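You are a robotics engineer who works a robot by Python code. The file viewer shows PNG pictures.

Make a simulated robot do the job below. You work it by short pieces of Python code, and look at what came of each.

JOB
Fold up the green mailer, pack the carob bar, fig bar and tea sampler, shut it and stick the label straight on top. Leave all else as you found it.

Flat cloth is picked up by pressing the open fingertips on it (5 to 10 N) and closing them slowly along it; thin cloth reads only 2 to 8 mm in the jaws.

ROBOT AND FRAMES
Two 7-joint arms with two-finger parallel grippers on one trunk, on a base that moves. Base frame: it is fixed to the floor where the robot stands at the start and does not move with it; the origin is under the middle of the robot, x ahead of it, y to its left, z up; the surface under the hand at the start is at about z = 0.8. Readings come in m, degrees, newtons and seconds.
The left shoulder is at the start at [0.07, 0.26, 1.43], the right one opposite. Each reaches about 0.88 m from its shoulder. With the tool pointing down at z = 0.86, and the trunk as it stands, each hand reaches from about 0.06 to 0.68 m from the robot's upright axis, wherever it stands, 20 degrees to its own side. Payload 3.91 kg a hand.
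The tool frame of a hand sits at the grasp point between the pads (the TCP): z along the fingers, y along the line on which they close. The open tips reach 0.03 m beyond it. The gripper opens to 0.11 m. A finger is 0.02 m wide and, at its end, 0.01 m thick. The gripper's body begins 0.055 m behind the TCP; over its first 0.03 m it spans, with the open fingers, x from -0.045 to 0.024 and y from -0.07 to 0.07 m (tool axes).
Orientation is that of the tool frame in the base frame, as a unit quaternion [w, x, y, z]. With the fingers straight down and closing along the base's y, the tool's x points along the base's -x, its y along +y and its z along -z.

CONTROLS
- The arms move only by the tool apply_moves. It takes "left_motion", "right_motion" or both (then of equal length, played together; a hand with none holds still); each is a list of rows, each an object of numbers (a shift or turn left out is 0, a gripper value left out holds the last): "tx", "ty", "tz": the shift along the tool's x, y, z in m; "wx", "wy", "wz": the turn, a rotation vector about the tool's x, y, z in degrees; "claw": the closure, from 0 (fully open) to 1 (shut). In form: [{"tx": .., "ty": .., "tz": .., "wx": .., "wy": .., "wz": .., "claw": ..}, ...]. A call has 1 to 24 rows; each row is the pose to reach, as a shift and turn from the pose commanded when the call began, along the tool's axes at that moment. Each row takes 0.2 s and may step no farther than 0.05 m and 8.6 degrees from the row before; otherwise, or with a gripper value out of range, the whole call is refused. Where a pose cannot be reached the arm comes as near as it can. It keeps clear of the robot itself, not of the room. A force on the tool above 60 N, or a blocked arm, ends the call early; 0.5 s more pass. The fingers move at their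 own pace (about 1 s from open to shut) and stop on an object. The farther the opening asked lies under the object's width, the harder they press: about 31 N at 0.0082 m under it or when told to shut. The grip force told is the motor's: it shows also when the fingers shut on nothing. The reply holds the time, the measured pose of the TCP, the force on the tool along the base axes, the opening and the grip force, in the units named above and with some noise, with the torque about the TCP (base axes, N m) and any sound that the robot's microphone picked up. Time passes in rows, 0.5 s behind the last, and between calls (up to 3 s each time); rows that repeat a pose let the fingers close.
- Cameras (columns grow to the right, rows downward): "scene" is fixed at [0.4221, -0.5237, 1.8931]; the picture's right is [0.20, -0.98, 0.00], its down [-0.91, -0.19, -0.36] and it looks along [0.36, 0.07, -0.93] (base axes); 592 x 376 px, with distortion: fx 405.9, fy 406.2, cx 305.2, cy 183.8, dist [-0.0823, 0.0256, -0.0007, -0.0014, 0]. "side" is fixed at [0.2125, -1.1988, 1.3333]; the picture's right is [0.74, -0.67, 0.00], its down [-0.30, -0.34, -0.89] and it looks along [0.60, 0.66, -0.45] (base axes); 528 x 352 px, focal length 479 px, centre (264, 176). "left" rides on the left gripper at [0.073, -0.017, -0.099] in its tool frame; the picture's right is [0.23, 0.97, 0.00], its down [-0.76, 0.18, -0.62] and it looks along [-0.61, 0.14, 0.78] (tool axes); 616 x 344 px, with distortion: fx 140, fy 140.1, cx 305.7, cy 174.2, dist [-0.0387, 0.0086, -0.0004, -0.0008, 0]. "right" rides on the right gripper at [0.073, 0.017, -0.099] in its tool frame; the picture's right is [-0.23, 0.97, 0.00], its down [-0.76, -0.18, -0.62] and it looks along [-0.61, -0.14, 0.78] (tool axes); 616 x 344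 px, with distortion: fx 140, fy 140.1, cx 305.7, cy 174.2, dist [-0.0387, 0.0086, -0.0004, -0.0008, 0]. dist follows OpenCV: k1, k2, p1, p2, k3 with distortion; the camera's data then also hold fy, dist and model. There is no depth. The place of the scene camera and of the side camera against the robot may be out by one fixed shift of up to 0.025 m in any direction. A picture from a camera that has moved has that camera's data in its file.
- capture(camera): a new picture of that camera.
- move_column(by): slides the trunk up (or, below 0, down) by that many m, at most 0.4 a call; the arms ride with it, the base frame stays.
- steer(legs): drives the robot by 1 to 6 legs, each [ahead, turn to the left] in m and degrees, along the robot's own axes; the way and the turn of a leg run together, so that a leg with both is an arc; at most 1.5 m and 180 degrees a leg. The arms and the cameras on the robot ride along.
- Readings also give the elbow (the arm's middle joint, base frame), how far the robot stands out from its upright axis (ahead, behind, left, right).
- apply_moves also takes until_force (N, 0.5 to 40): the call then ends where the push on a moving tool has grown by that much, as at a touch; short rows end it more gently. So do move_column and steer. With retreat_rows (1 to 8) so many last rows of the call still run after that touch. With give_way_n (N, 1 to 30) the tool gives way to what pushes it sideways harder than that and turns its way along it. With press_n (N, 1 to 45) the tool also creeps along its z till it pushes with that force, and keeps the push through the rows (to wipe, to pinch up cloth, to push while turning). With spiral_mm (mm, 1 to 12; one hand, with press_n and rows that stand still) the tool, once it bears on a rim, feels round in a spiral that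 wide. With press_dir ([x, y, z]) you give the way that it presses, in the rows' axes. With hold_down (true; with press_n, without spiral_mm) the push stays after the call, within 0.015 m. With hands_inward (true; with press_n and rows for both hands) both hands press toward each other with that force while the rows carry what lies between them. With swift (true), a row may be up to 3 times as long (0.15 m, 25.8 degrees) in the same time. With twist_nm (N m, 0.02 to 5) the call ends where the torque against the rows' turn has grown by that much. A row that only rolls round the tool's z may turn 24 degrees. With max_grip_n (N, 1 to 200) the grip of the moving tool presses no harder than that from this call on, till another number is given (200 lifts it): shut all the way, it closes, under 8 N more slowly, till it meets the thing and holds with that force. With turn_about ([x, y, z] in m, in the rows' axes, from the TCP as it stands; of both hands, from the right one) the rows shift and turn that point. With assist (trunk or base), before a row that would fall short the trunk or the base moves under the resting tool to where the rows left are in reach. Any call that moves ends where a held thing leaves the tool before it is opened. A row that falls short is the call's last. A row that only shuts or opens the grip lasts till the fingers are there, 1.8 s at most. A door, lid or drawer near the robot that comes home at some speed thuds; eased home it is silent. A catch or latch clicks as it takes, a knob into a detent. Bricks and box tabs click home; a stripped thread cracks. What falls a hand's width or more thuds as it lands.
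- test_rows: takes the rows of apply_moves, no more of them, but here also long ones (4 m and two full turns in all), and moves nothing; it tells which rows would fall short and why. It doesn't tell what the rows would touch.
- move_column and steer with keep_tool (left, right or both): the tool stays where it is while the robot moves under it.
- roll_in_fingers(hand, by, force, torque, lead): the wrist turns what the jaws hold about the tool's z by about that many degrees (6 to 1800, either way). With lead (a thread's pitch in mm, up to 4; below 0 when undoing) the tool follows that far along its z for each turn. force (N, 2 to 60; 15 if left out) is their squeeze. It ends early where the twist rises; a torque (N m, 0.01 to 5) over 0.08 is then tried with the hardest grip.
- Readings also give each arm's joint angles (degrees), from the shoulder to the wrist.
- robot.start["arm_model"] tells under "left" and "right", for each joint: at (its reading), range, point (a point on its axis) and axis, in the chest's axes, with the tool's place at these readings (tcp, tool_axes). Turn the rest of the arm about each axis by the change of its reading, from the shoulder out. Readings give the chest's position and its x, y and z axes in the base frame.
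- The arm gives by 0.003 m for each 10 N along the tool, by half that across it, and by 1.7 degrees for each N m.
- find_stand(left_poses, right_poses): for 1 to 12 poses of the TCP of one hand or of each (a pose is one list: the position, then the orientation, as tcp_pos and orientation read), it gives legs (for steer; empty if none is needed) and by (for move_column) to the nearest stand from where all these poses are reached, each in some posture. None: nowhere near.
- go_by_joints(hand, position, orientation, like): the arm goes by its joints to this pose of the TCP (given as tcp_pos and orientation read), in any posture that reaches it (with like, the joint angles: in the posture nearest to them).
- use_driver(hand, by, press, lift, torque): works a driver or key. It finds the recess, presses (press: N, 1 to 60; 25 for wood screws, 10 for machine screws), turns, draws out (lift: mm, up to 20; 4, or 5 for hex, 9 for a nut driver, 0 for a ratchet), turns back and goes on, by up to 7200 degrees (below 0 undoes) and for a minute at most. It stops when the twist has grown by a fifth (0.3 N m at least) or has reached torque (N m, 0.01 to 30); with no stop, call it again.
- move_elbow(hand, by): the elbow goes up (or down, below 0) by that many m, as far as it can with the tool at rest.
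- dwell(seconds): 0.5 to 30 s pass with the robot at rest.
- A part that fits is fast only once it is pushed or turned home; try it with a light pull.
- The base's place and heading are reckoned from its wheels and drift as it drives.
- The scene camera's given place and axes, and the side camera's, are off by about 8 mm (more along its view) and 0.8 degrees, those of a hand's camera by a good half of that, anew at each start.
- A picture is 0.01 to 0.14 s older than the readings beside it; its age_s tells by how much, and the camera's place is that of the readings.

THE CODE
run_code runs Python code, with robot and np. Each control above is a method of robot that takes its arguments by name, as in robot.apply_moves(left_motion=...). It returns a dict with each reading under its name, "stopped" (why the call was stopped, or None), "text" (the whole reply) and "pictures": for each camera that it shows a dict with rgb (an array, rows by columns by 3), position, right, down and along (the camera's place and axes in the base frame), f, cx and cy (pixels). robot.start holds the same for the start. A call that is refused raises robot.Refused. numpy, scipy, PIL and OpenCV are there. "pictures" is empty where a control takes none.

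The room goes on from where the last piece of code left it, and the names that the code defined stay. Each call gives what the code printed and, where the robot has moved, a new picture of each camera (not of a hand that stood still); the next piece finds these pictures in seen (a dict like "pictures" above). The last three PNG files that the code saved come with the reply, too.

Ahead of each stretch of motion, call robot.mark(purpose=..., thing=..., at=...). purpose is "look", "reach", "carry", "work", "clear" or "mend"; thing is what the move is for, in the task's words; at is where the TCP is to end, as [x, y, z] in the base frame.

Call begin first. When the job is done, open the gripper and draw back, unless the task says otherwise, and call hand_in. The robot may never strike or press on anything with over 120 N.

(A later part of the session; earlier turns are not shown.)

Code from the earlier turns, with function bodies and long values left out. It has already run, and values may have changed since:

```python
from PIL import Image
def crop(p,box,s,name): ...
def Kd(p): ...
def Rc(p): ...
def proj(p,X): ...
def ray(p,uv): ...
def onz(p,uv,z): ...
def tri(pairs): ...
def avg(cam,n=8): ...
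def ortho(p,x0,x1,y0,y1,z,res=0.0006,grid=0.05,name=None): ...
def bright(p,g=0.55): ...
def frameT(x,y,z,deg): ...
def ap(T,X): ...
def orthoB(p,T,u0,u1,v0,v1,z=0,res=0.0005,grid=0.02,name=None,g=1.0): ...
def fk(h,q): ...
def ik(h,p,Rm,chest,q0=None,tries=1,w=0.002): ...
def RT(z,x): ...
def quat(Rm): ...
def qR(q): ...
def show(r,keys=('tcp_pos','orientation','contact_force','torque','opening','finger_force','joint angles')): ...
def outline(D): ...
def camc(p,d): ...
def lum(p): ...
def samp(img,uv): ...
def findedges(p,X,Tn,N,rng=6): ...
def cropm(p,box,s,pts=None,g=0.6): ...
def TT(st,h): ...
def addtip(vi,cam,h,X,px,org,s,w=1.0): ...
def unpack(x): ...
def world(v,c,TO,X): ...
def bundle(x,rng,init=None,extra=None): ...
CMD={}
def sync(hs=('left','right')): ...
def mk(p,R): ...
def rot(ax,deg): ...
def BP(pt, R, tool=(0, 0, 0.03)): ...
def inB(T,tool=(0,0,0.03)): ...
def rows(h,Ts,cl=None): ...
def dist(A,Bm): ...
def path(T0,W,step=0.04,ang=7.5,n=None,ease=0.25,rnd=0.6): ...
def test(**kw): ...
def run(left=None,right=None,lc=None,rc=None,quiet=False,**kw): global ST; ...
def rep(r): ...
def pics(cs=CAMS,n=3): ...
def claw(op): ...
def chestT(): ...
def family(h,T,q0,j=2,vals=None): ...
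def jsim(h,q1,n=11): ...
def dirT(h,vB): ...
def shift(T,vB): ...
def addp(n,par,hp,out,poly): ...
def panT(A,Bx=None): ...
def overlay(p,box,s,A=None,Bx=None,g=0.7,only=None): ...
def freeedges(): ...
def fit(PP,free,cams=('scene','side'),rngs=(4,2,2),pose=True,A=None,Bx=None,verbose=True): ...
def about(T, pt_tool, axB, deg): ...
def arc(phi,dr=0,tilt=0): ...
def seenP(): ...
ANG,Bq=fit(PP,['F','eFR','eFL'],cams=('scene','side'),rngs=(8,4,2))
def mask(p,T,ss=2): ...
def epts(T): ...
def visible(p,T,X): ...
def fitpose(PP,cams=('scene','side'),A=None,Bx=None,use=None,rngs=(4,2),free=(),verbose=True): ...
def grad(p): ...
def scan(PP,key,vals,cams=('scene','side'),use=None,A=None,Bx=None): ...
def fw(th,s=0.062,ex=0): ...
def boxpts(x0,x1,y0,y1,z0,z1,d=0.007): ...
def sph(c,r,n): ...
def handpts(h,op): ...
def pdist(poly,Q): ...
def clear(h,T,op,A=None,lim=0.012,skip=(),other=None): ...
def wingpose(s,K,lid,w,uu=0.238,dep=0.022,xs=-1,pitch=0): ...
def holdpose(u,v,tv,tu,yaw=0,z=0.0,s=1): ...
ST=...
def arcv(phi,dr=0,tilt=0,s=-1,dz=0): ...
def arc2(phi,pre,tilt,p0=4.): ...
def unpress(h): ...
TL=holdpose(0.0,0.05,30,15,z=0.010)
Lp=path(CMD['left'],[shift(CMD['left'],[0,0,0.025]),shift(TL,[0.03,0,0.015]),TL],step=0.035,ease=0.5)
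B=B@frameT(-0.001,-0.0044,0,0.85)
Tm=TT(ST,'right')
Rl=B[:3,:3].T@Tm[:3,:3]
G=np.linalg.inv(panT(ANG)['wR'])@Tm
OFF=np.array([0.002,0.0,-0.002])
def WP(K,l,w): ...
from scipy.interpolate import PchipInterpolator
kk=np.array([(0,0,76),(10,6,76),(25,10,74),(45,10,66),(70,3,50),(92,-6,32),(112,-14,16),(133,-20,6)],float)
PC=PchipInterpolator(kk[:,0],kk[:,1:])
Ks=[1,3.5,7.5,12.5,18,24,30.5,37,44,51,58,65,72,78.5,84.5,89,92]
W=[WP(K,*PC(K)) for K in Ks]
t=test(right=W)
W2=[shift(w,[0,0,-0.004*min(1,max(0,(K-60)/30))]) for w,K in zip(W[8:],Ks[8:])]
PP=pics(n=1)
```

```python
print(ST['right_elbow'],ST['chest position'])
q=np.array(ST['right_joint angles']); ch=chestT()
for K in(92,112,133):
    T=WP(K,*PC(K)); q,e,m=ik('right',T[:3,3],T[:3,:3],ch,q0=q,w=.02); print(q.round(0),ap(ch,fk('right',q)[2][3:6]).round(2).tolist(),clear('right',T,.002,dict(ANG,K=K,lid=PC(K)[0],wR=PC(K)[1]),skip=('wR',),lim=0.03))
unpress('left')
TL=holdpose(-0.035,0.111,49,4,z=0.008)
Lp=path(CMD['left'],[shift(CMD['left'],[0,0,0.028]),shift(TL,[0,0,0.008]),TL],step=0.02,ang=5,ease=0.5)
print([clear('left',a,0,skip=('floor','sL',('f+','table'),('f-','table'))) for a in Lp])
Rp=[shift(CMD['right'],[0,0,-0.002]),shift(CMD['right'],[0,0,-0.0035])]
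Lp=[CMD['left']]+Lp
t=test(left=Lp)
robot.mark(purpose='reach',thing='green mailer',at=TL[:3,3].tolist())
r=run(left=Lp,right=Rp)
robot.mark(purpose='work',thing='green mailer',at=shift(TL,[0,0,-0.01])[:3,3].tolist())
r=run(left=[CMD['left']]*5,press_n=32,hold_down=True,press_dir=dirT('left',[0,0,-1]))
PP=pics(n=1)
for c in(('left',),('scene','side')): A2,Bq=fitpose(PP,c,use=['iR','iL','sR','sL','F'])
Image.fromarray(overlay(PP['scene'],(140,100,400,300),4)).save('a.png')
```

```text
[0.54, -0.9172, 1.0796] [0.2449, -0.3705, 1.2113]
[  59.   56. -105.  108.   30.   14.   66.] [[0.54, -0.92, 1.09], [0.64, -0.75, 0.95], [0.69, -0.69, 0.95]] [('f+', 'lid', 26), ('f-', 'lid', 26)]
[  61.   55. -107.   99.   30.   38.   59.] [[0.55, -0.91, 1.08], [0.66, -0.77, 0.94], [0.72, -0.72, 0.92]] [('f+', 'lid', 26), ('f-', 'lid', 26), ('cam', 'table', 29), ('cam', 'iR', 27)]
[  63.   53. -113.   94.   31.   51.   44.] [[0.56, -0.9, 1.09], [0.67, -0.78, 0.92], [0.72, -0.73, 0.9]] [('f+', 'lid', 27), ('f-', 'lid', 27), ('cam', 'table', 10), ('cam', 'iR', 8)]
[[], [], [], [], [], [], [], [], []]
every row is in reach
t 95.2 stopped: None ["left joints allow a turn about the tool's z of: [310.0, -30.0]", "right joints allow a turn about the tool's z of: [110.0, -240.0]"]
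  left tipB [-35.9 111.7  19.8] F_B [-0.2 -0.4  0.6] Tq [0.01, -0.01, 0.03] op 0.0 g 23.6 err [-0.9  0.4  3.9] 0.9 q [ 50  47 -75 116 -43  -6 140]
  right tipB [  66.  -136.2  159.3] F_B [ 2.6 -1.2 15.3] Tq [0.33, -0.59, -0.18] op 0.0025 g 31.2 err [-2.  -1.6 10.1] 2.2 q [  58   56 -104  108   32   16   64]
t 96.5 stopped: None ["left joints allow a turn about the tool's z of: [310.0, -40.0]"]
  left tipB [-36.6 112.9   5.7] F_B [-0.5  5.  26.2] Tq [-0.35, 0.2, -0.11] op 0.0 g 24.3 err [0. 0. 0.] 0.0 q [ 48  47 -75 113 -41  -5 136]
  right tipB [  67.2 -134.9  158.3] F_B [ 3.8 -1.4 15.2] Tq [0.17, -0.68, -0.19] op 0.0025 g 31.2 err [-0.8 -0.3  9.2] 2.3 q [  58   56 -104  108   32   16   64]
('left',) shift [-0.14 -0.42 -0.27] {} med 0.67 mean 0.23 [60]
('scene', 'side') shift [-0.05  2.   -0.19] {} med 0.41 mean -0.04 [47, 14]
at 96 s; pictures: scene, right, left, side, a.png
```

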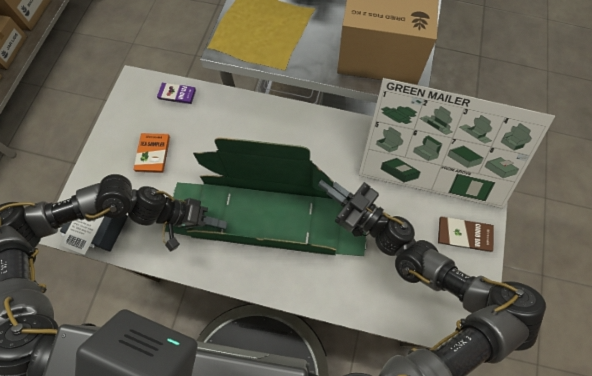

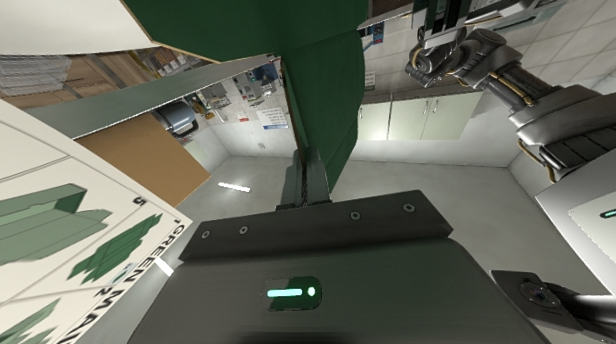

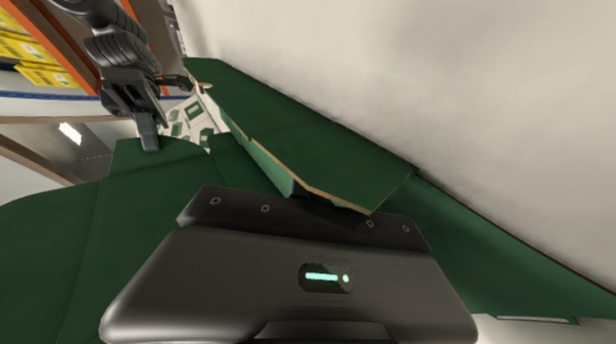

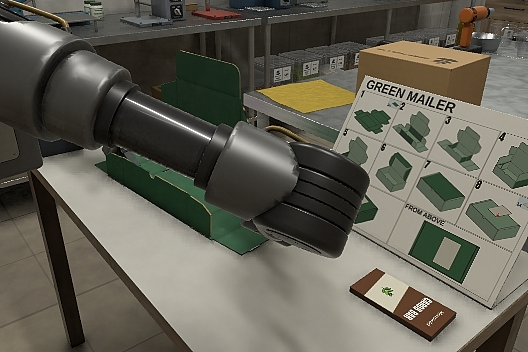

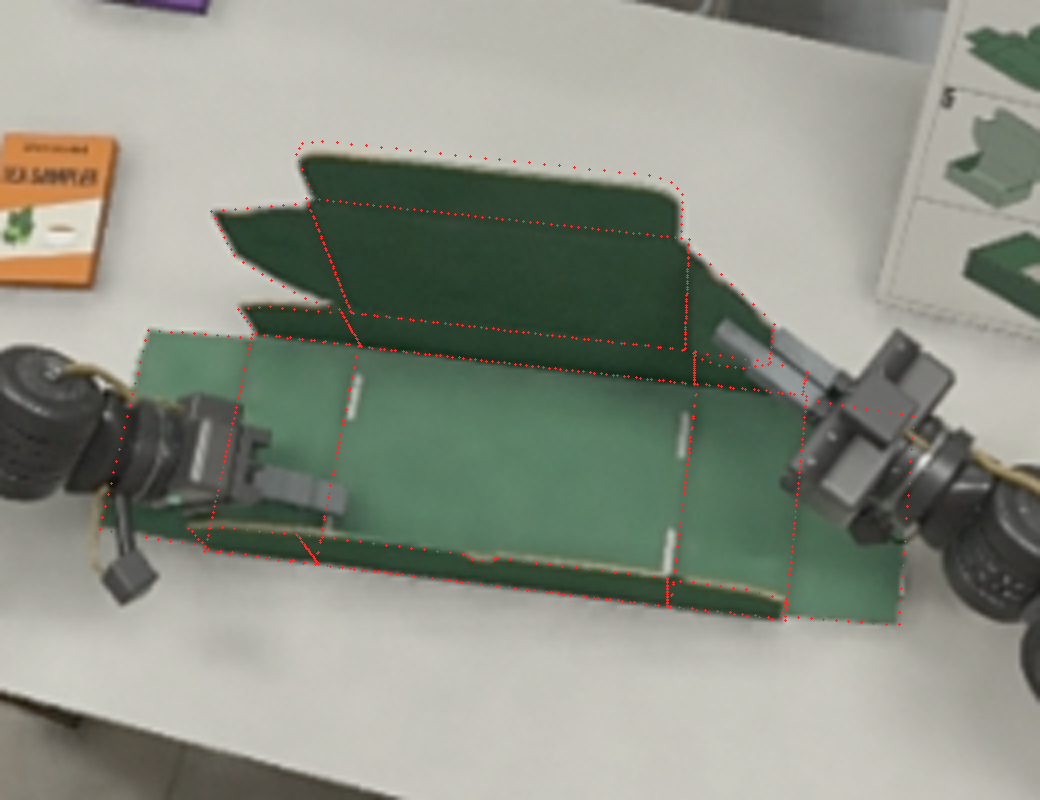

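```python
kk=np.array([(70,3,50),(92,-6,32),(112,-15,12),(135,-23,-2)],float); PC=PchipInterpolator(kk[:,0],kk[:,1:])
Ks=[94,98,103,108,113,118,122]
W=[shift(WP(K,*PC(K)),[0,0,-0.003-0.004*max(0,(100-K)/8)]) for K in Ks]
for K in(122,135): print(clear('right',WP(K,*PC(K)),.002,dict(ANG,K=K,lid=PC(K)[0],wR=PC(K)[1]),skip=('wR','lid'),lim=0.03),clear('left',TT(ST,'left'),0,dict(ANG,K=K,lid=PC(K)[0],wR=PC(K)[1]),skip=('floor','sL'),lim=0.015))
t=test(right=W+[WP(K,*PC(K)) for K in(128,135)])
robot.mark(purpose='work',thing='green mailer',at=W[-1][:3,3].tolist())
r=run(right=W); ANG.update(K=122,lid=float(PC(122)[0]),wR=float(PC(122)[1]))
PP=pics(n=1)
Image.fromarray(overlay(PP['scene'],(140,100,400,300),4)).save('a.png');Image.fromarray(overlay(PP['right'],(0,0,616,344),2)).save('b.png');Image.fromarray(overlay(PP['left'],(0,0,616,344),2)).save('c.png')
```

```text
[('cam', 'table', 24), ('cam', 'iR', 23)] [('f+', 'table', -1), ('f-', 'table', 6), ('body', 'table', 14), ('body', 'eFL', 12), ('body', 'iL', 13)]
[('cam', 'table', 17), ('cam', 'iR', 15)] [('f+', 'table', -1), ('f-', 'table', 6), ('body', 'table', 14), ('body', 'eFL', 12), ('body', 'iL', 13), ('body', 'wL', 0)]
every row is in reach
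t 98.2 stopped: None ["right joints allow a turn about the tool's z of: [160.0, -240.0]"]
  left tipB [-36.5 112.8   5.7] F_B [-2.   5.5 31. ] Tq [-0.48, 0.24, -0.04] op 0.0 g 24.2 err [ 0.1  0.1 -0.2] 0.6 q [ 48  47 -75 113 -41  -4 136]
  right tipB [  16.5 -140.2  145.1] F_B [ 1.2  3.  10. ] Tq [0.11, -0.55, -0.28] op 0.0027 g 30.8 err [-2.5 -0.4  7.7] 2.0 q [  63   53 -108   93   26   51   54]
at 98 s; pictures: scene, right, side, a.png, b.png, c.png
```

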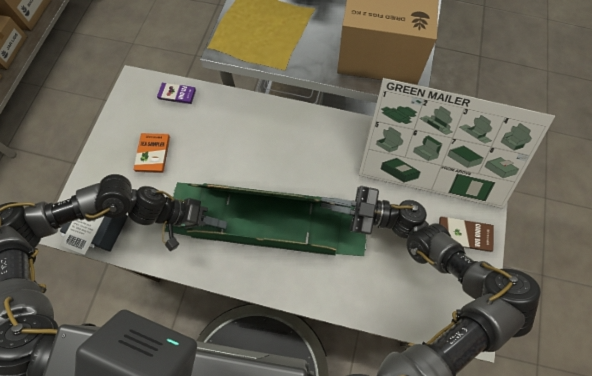

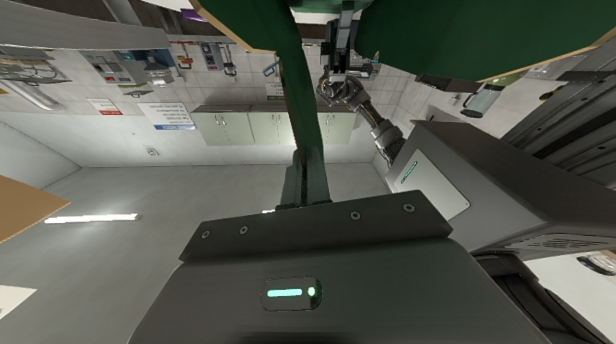

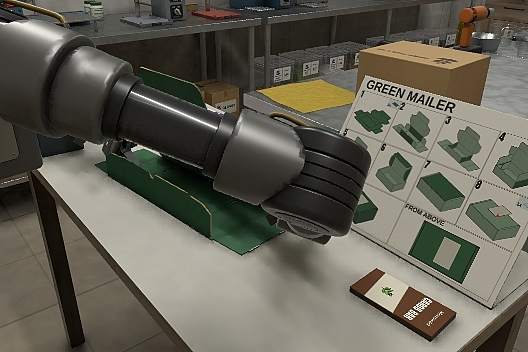

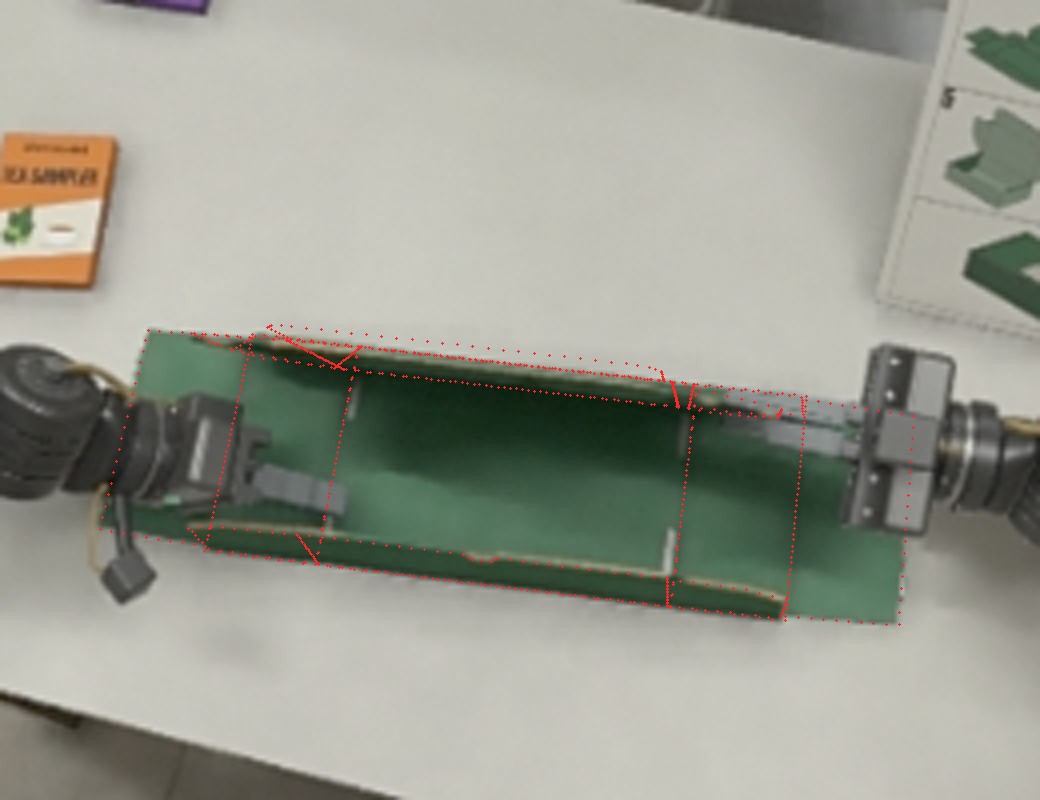

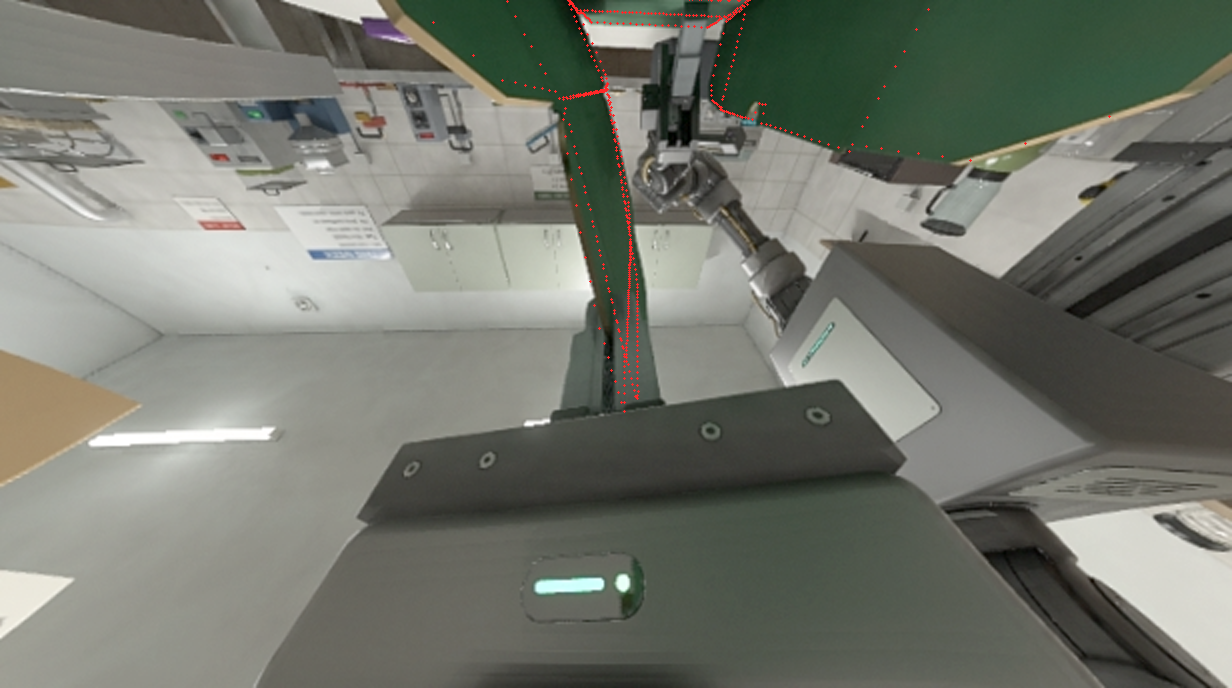

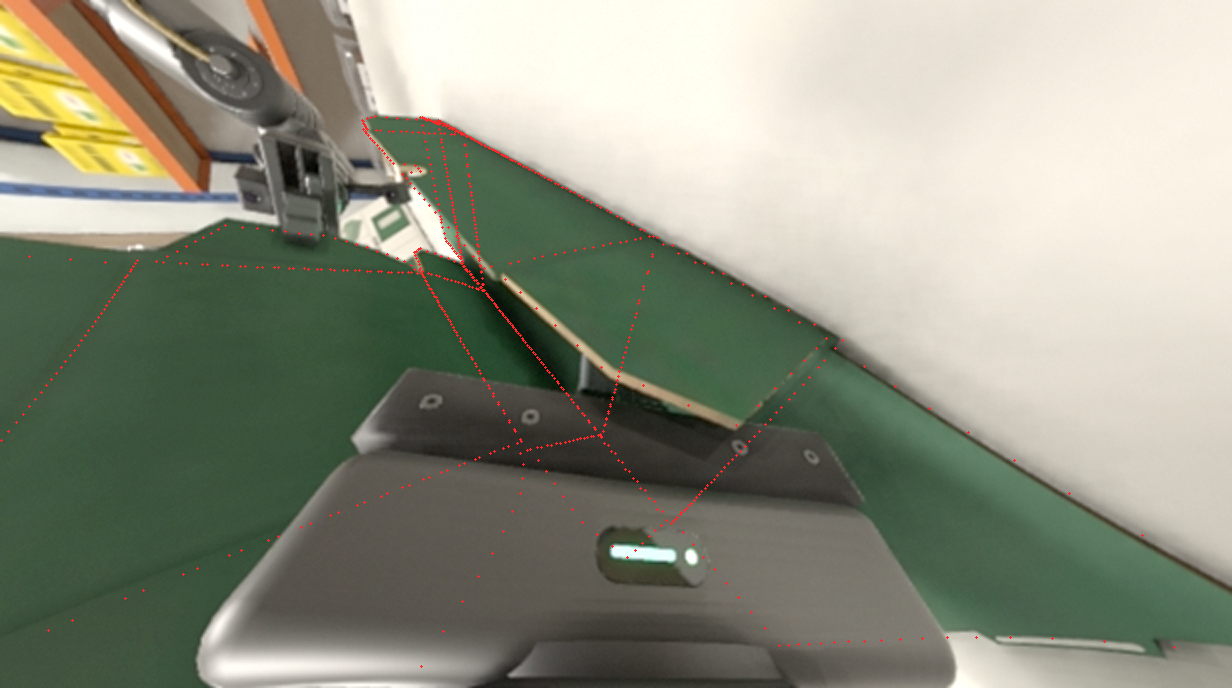

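```python
kk=np.array([(70,3,50),(92,-6,32),(112,-15,12),(139,-25,-3)],float); PC=PchipInterpolator(kk[:,0],kk[:,1:])
Ks=[126,131,135,138,139]
W=[shift(WP(K,*PC(K)),[0,0,-0.002]) for K in Ks]
print(clear('right',W[-1],.002,dict(ANG,K=139,lid=-25,wR=-3),skip=('wR','lid'),lim=0.03))
robot.mark(purpose='work',thing='green mailer',at=W[-1][:3,3].tolist())
r=run(right=W); ANG.update(K=135,lid=-19,wR=-1)
PP=pics(n=1)
Image.fromarray(overlay(PP['scene'],(140,140,400,300),4)).save('a.png');Image.fromarray(overlay(PP['right'],(150,0,400,220),4)).save('b.png')
scan(PP,'K',np.arange(120,145,.5),('right',),['eKR'],A=ANG)
```

```text
[('cam', 'table', 12), ('cam', 'iR', 10)]
t 99.7 stopped: None ["right joints allow a turn about the tool's z of: [180.0, -230.0]"]
  left tipB [-36.6 112.9   5.7] F_B [-1.   5.8 29.9] Tq [-0.42, 0.18, -0.09] op 0.0 g 23.9 err [ 0.   0.1 -0.2] 0.4 q [ 48  47 -75 113 -41  -4 136]
  right tipB [ -13.3 -138.9  127.4] F_B [-2.   0.4 12.6] Tq [0.01, -0.56, -0.41] op 0.0028 g 30.6 err [-4.9  1.3  7.4] 2.1 q [  67   51 -115   92   24   57   40]
K {'right': (143.0, 4.6)} all 143.0
at 100 s; pictures: scene, right, side, a.png, b.png
```

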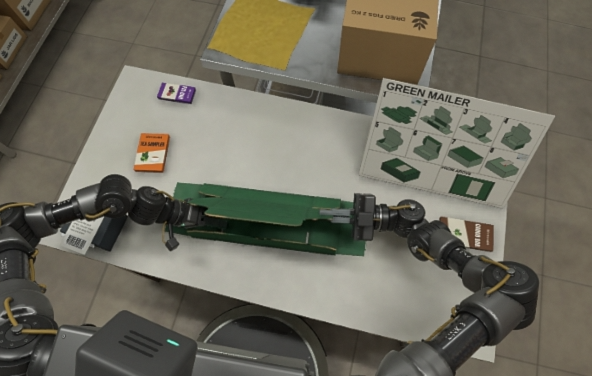

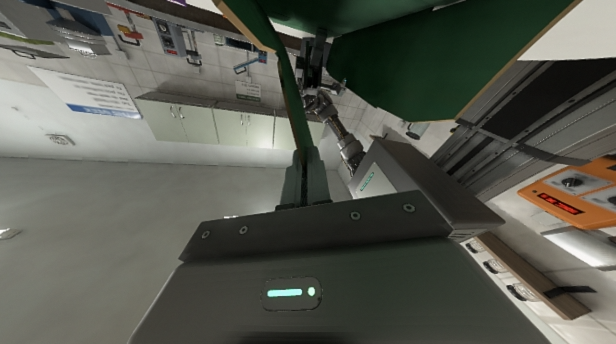

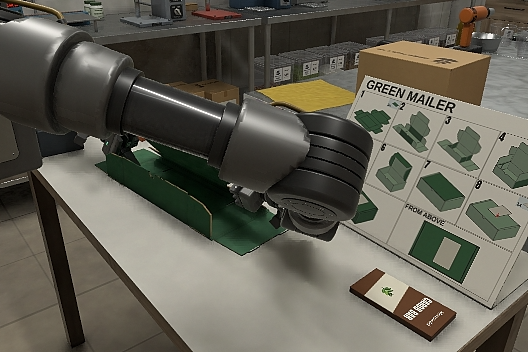

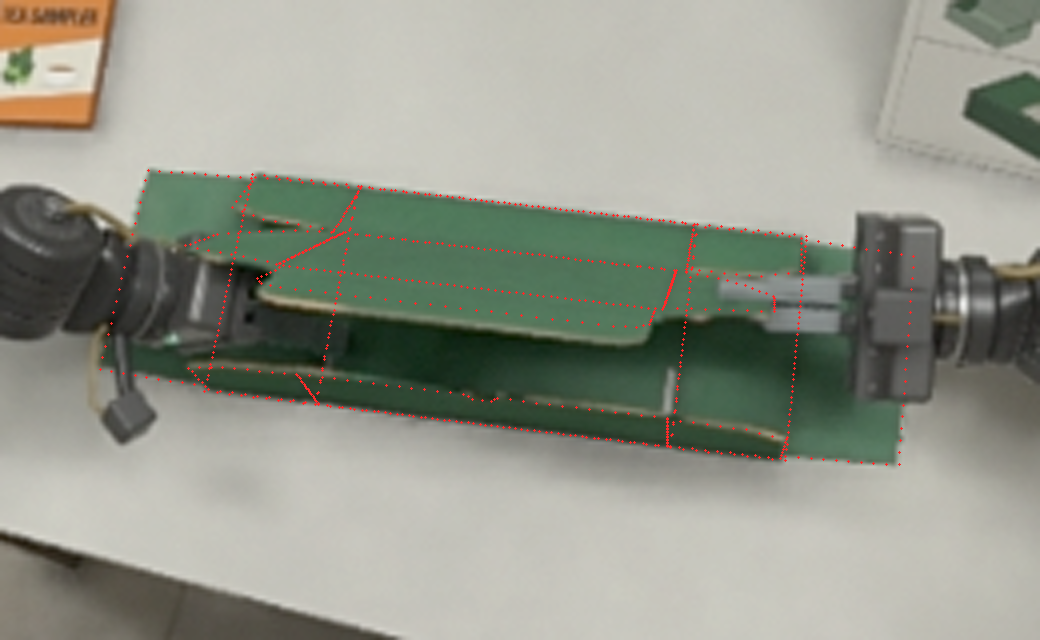

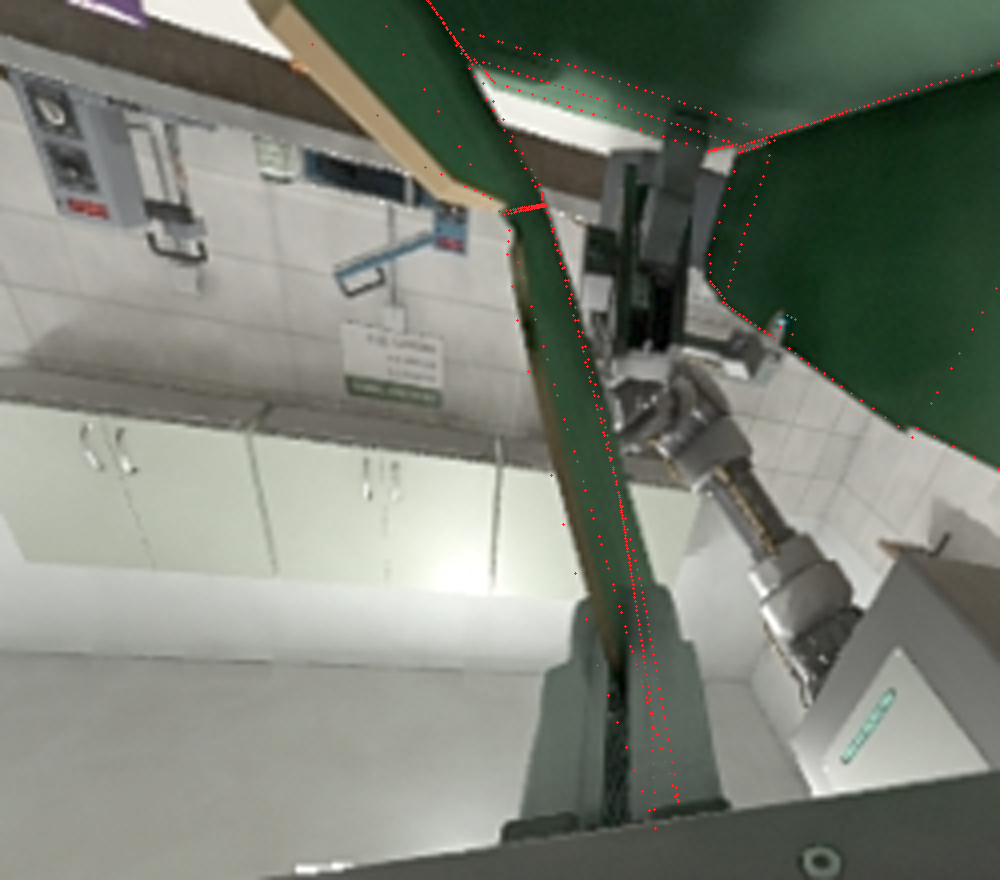

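```python
W=[shift(WP(K,l,w),[0,0,dz]) for K,l,w,dz in((135,-23,-2,-.001),(127,-20,0,-.001),(118,-17,3,-.001),(109,-14,6,-.002),(101,-12,9,-.002),(95,-10,11,-.002),(92,-9,12,-.002))]
W+=[shift(W[-1],[0,-0.002,0]),shift(W[-1],[0,-0.005,0]),shift(W[-1],[0,-0.009,0])]
robot.mark(purpose='clear',thing='green mailer',at=W[-1][:3,3].tolist())
r=run(right=W,rc=[1]*7+[claw(0.08)]*3); ANG.update(K=90,lid=-7,wR=20)
PP=pics(n=1)
ANG['K']=scan(PP,'K',np.arange(75,105,.5),('scene','right'),['eKR','eKL'])
ANG['lid']=scan(PP,'lid',np.arange(-25,10,.5),('scene','side'),['tuck','wL'])
ANG['wR']=scan(PP,'wR',np.arange(0,60,1),('scene','right'))
Image.fromarray(overlay(PP['scene'],(140,100,400,300),4)).save('a.png');Image.fromarray(overlay(PP['right'],(150,0,500,240),3)).save('b.png')
```

```text
t 102.8 stopped: None ["right joints allow a turn about the tool's z of: [140.0, -270.0]"]
  left tipB [-36.5 112.9   5.7] F_B [-1.8  6.6 32. ] Tq [-0.39, 0.26, -0.09] op 0.0 g 23.6 err [ 0.2  0.1 -0.2] 0.6 q [ 48  47 -75 113 -41  -4 136]
  right tipB [  80.  -147.7  153.2] F_B [-0.5 -0.3 -1. ] Tq [-0.01, -0.02, 0.0] op 0.0803 g 0.1 err [-0.9  0.2  0.1] 0.3 q [  63   52 -100   89   20   45   77]
K {'scene': (89.5, 6.4), 'right': (88.0, 9.6)} all 89.0
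lid {'scene': (-1.5, 29.7), 'side': (1.5, 14.1)} all -1.0
wR {'scene': (12.0, 8.2), 'right': (10.0, 7.2)} all 10
at 103 s; pictures: scene, right, side, a.png, b.png
```

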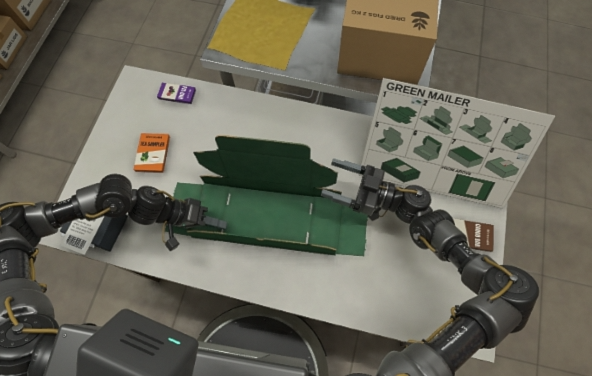

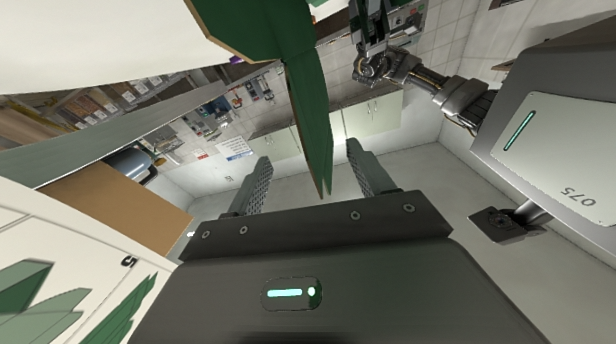

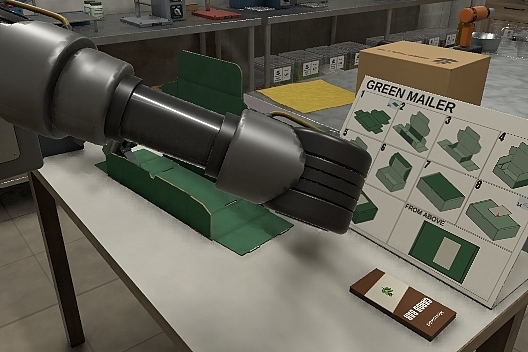

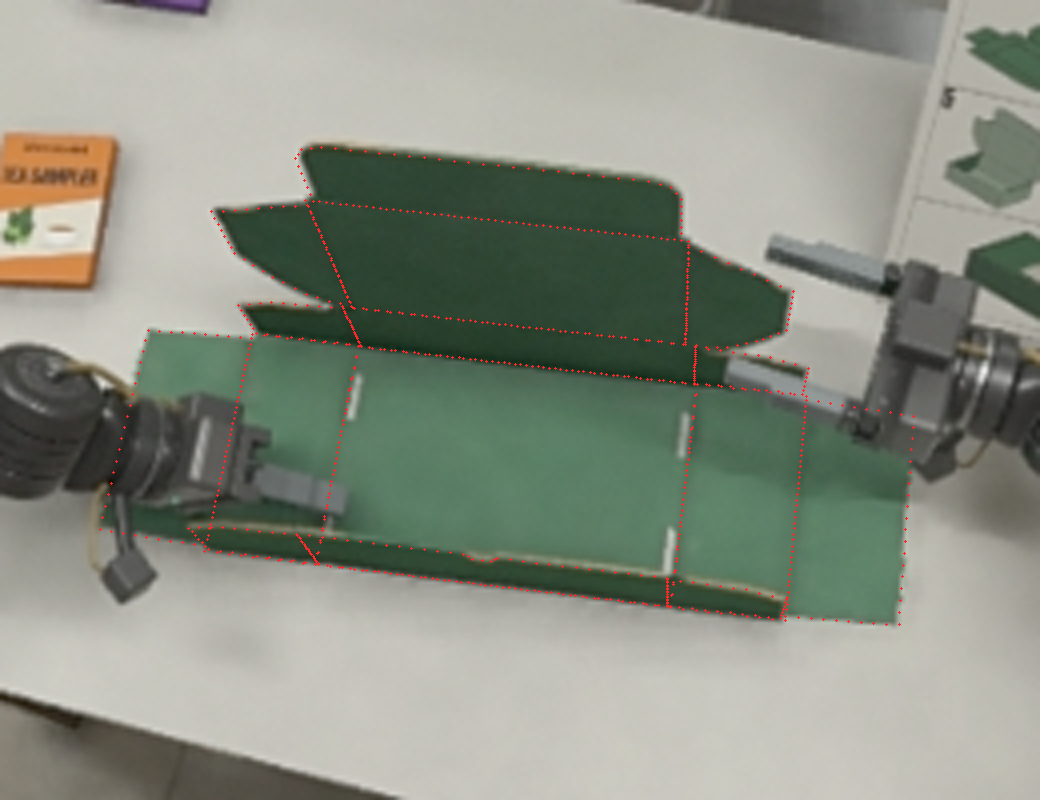

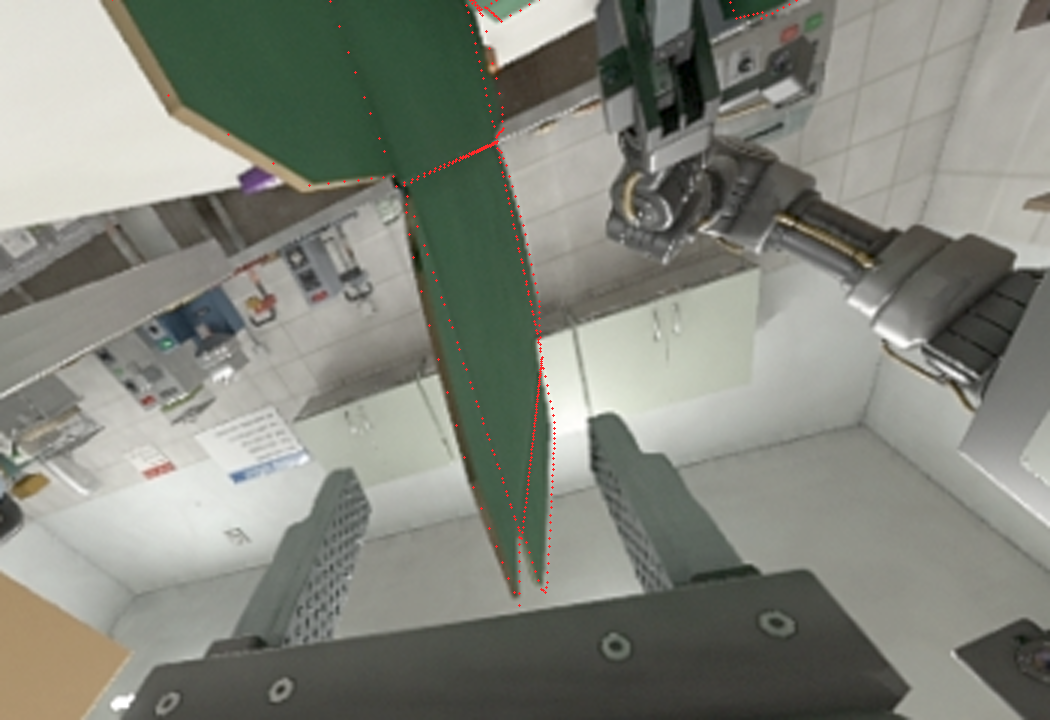

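```python
ANG.update(K=89,lid=-1,wR=11,F=93)
def hR(tv,tu,s,yaw=0): return rot([0,1,0],-tu)@rot([1,0,0],-s*tv)@rot([0,0,1],yaw)@RT([0,0,-1],[-1,0,0])
FP=np.vstack([handpts('left',0)['f+'],handpts('left',0)['f-']])-[0,0,.03]
def earpose(s,t,th,tv,tu,rad=0.052,z=0.022,gap=0.0,yaw=0):
    # s: side (+1 left), t: +1 back, -1 front
    a=np.radians(th); d=np.array([-t*np.sin(a),s*np.cos(a),0]); n=np.array([t*np.cos(a),s*np.sin(a),0]); R=hR(tv,tu,s,yaw)
    Q=FP@R.T; ok=(Q@d+rad<0.078)&(Q[:,2]+z<0.068); k=-(Q[ok]@n).min()
    return BP(np.array([t*0.0796,s*0.1193,z])+d*rad+n*(k+0.002+gap),R)
def tus(th): return float(np.interp(th,[0,40,90,135],[0,6,16,20]))
SK=('floor','sR','iR','sL','iL')
for th in(0,30,60,90,115,135):
    T=earpose(-1,1,th,42,tus(th)); print(th,(inB(T)*1000).round(0),clear('right',T,0,dict(ANG,eKR=th),skip=SK+(('f+','eKR'),('f-','eKR')),lim=0.015))
for th in(0,30,60,90,115,135):
    T=earpose(-1,-1,th,35,5); print(th,(inB(T)*1000).round(0),clear('right',T,0,dict(ANG,eKR=88,eFR=th),skip=SK+(('f+','eFR'),('f-','eFR')),lim=0.015))
E0=earpose(-1,1,0,42,0,gap=0.008)
Rp=path(CMD['right'],[shift(about(CMD['right'],[0,0,.03],[1,0,0],-10),[0.005,-0.055,0]),BP([0.104,-0.215,0.07],hR(52,0,-1)),E0],step=0.03)
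print(len(Rp),[clear('right',a,0.08 if i<4 else 0.02,skip=SK) for i,a in enumerate(Rp)])
unpress('left'); TL=holdpose(-0.008,0.055,32,10,z=0.008)
Lp=path(CMD['left'],[shift(CMD['left'],[0,0,0.03]),shift(TL,[0,0,0.006]),TL],n=len(Rp))
print([clear('left',a,0,skip=SK+(('f+','table'),('f-','table'))) for a in Lp])
t=test(left=Lp,right=Rp)
```

```text
0 [  93. -171.   22.] [('body', 'wR', 13)]
30 [  66. -172.   22.] [('body', 'wR', 13)]
60 [  42. -157.   22.] [('body', 'wR', 5)]
90 [  28. -129.   22.] [('f-', 'table', 14)]
115 [  27. -108.   22.] [('f-', 'table', 14)]
135 [ 34. -91.  22.] [('f-', 'table', 14)]
0 [ -92. -171.   22.] []
30 [ -66. -171.   22.] []
60 [ -41. -157.   22.] []
90 [ -28. -129.   22.] []
115 [ -27. -110.   22.] []
135 [-32. -93.  22.] []
18 [[], [], [], [], [], [], [], [], [], [], [], [], [], [], [], [('f+', 'eKR', 9), ('f-', 'eKR', 10)], [('f+', 'eKR', 7), ('f-', 'eKR', 9)], [('f+', 'eKR', 7), ('f-', 'table', 10), ('f-', 'eKR', 7)]]
[[('body', 'table', -1), ('body', 'eFL', 10)], [('body', 'table', 5), ('body', 'eFL', 11)], [('body', 'eFL', 12)], [], [], [], [], [], [], [], [], [], [], [], [], [], [], []]
every row is in reach
at 103 s; pictures: scene, side
```

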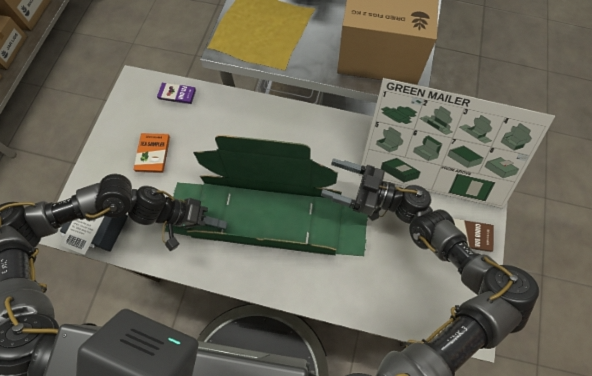

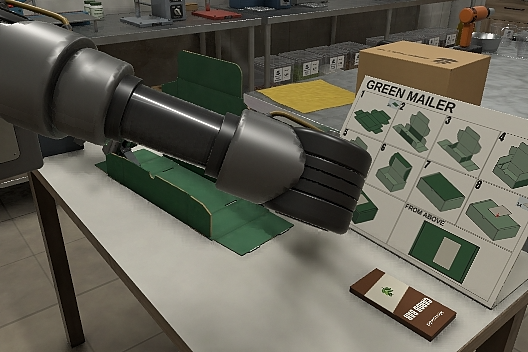

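```python
E0=earpose(-1,1,0,46,0,gap=0.008,z=0.024)
Rp=path(CMD['right'],[shift(about(CMD['right'],[0,0,.03],[1,0,0],-10),[0.005,-0.055,0]),BP([0.104,-0.215,0.07],hR(54,0,-1)),E0],step=0.03)
Lp=path(CMD['left'],[shift(CMD['left'],[0,0,0.03]),shift(TL,[0,0,0.006]),TL],n=len(Rp))
robot.mark(purpose='reach',thing='green mailer',at=E0[:3,3].tolist())
r=run(left=Lp,right=Rp,rc=[None]*6+[1.0])
robot.mark(purpose='work',thing='green mailer',at=shift(TL,[0,0,-0.01])[:3,3].tolist())
r=run(left=[CMD['left']]*4,press_n=26,hold_down=True,press_dir=dirT('left',[0,0,-1]))
PP=pics(n=1)
for c in(('left',),('right',),('scene','side')): A2,Bq=fitpose(PP,c,use=['iR','iL','sR','sL'])
Image.fromarray(overlay(PP['right'],(100,0,500,240),3)).save('b.png')
```

```text
t 107.7 stopped: None ["left joints allow a turn about the tool's z of: [340.0, -10.0]", "right joints allow a turn about the tool's z of: [50.0, -330.0]"]
  left tipB [-8.  53.5 18. ] F_B [1.1 0.  0.7] Tq [-0.03, -0.01, -0.01] op 0.0 g 24.3 err [ 0.1 -1.9  3.3] 1.0 q [ 61  30 -80 114 -60 -26 157]
  right tipB [  99.3 -170.8   25.3] F_B [-0.3 -0.3  0. ] Tq [0.01, -0.02, 0.03] op 0.0 g 22.2 err [-1.4  0.4  1.2] 0.5 q [  81   40 -111   80  -30   32  137]
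t 108.8 stopped: None ["left joints allow a turn about the tool's z of: [340.0, -20.0]"]
  left tipB [-8.  55.7  3.8] F_B [-1.7  3.4 19.5] Tq [-0.1, 0.14, -0.03] op 0.0 g 24.2 err [0. 0. 0.] 0.0 q [ 59  30 -80 112 -58 -27 153]
  right tipB [  97.8 -170.3   25.1] F_B [ 0.1  0.9 -0.2] Tq [0.01, 0.01, 0.02] op 0.0 g 21.5 err [-3.   0.9  1. ] 0.5 q [  81   40 -111   80  -30   33  137]
('left',) shift [ 0.09  0.75 -0.11] {} med 0.66 mean -0.6 [28]
('right',) shift [ 1.11 -4.57  0.34] {} med 0.11 mean -0.02 [16]
('scene', 'side') shift [ 0.27 -1.48  0.03] {} med 0.42 mean -0.23 [32, 28]
at 109 s; pictures: scene, right, left, side, b.png
```

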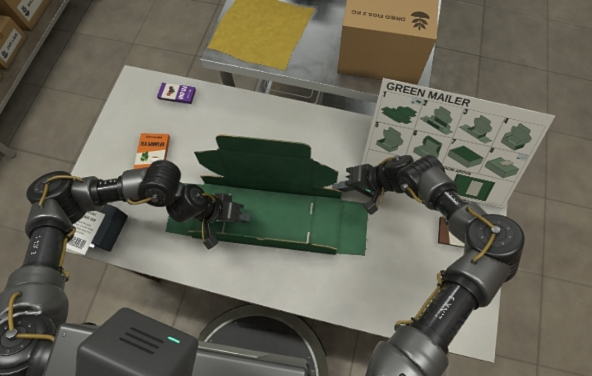

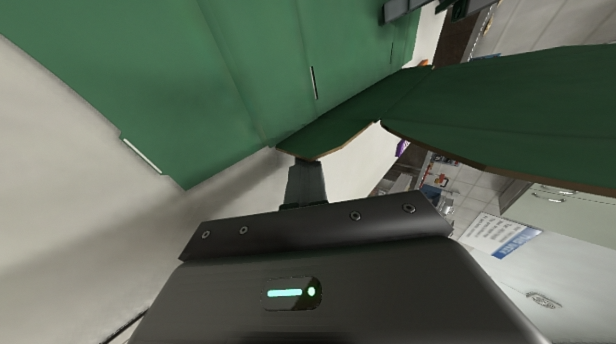

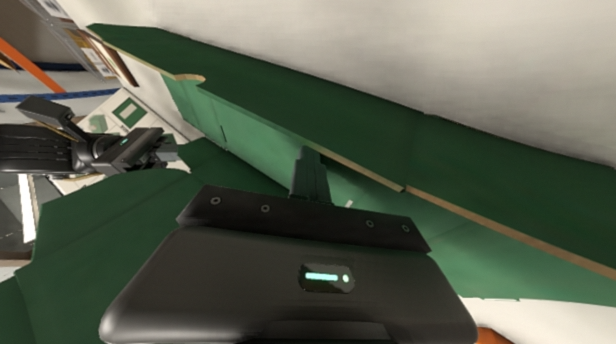

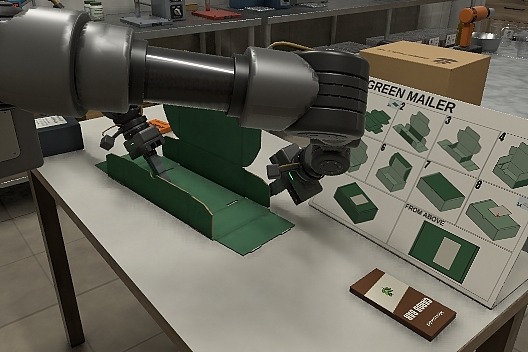

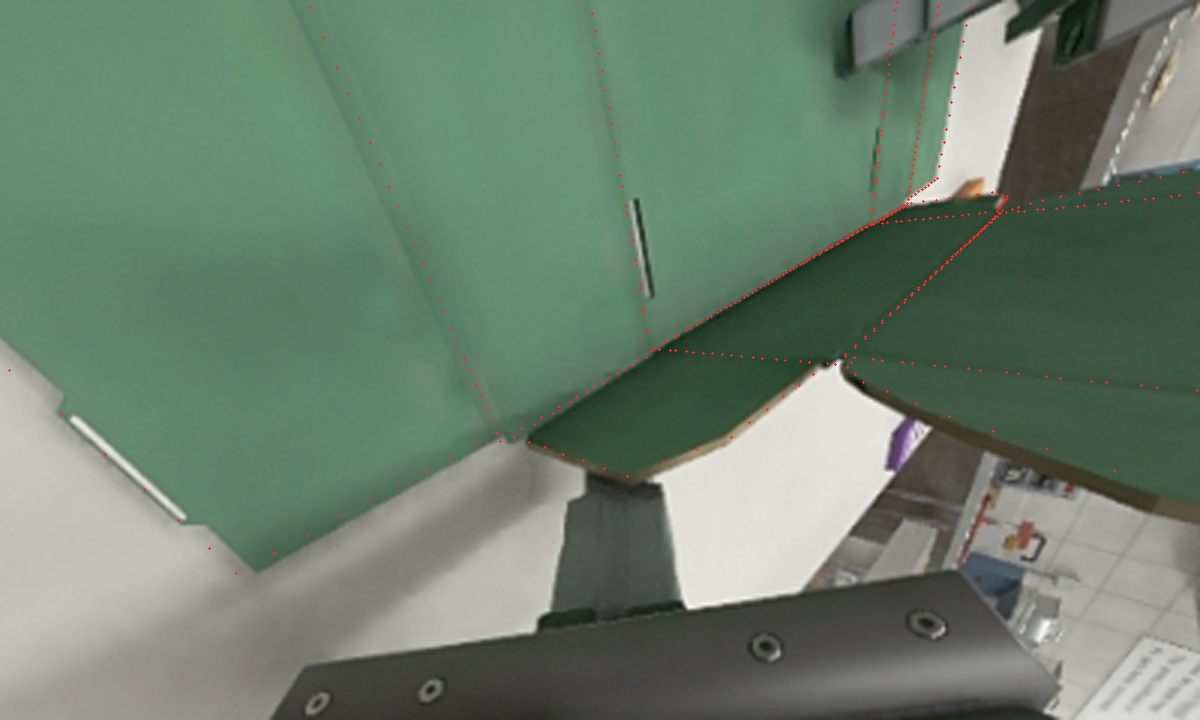

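```python
def tvs(th): return float(np.interp(th,[0,60,100,135],[46,46,42,40]))
OFF=np.array([0.002,0,-0.001])
W=[shift(earpose(-1,1,th,tvs(th),tus(th),z=0.024),OFF) for th in(0,10,24,40,56,72,88,103,117,128,135,136)]
robot.mark(purpose='work',thing='green mailer',at=W[-1][:3,3].tolist())
r=run(right=W); ANG['eKR']=135
PP=pics(('right','scene'),1); im1=overlay(PP['right'],(150,0,500,220),3)
Wb=[shift(earpose(-1,1,th,tvs(th),18,z=0.026),OFF) for th in(128,112,94,78,66)]
robot.mark(purpose='clear',thing='green mailer',at=Wb[-1][:3,3].tolist())
r=run(right=Wb); ANG['eKR']=88
PP=pics(n=1)
ANG['K']=scan(PP,'K',np.arange(75,105,.5),('scene','right'),['eKL','tuck','wL'])
ANG['eKR']=scan(PP,'eKR',np.arange(60,120,.5),('scene','right','side'))
Image.fromarray(np.vstack([im1,overlay(PP['right'],(150,0,500,220),3)])).save('b.png')
```

```text
t 112.3 stopped: None ["right joints allow a turn about the tool's z of: [40.0, -310.0]"]
  left tipB [-8.2 55.6  3.8] F_B [-1.   4.2 26.5] Tq [-0.06, 0.14, -0.06] op 0.0 g 24.0 err [-0.1  0.  -0.1] 0.3 q [ 60  30 -80 113 -59 -26 154]
  right tipB [ 34.9 -91.5  23.9] F_B [-0.8 -1.8  0.3] Tq [0.02, -0.01, 0.04] op 0.0 g 21.2 err [-1.4 -1.   0.8] 0.6 q [  77   43 -110  110  -21   -9  134]
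t 113.8 stopped: None ["right joints allow a turn about the tool's z of: [50.0, -310.0]"]
  left tipB [-8.1 55.7  3.8] F_B [-2.4  2.6 26.3] Tq [-0.13, 0.14, -0.06] op 0.0 g 23.8 err [-0.1  0.1 -0.1] 0.3 q [ 59  30 -80 113 -58 -27 153]
  right tipB [  38.5 -152.1   25.2] F_B [0.4 0.5 0. ] Tq [-0.01, -0.01, -0.01] op 0.0 g 21.6 err [-0.9  0.4  0.2] 0.3 q [  77   51 -111  105  -18    6  128]
K {'scene': (88.0, 34.7), 'right': (87.5, 25.8)} all 87.5
eKR {'scene': (88.0, 5.5), 'right': (87.0, 6.6), 'side': (89.5, 3.4)} all 88.0
at 114 s; pictures: scene, right, side, b.png
```

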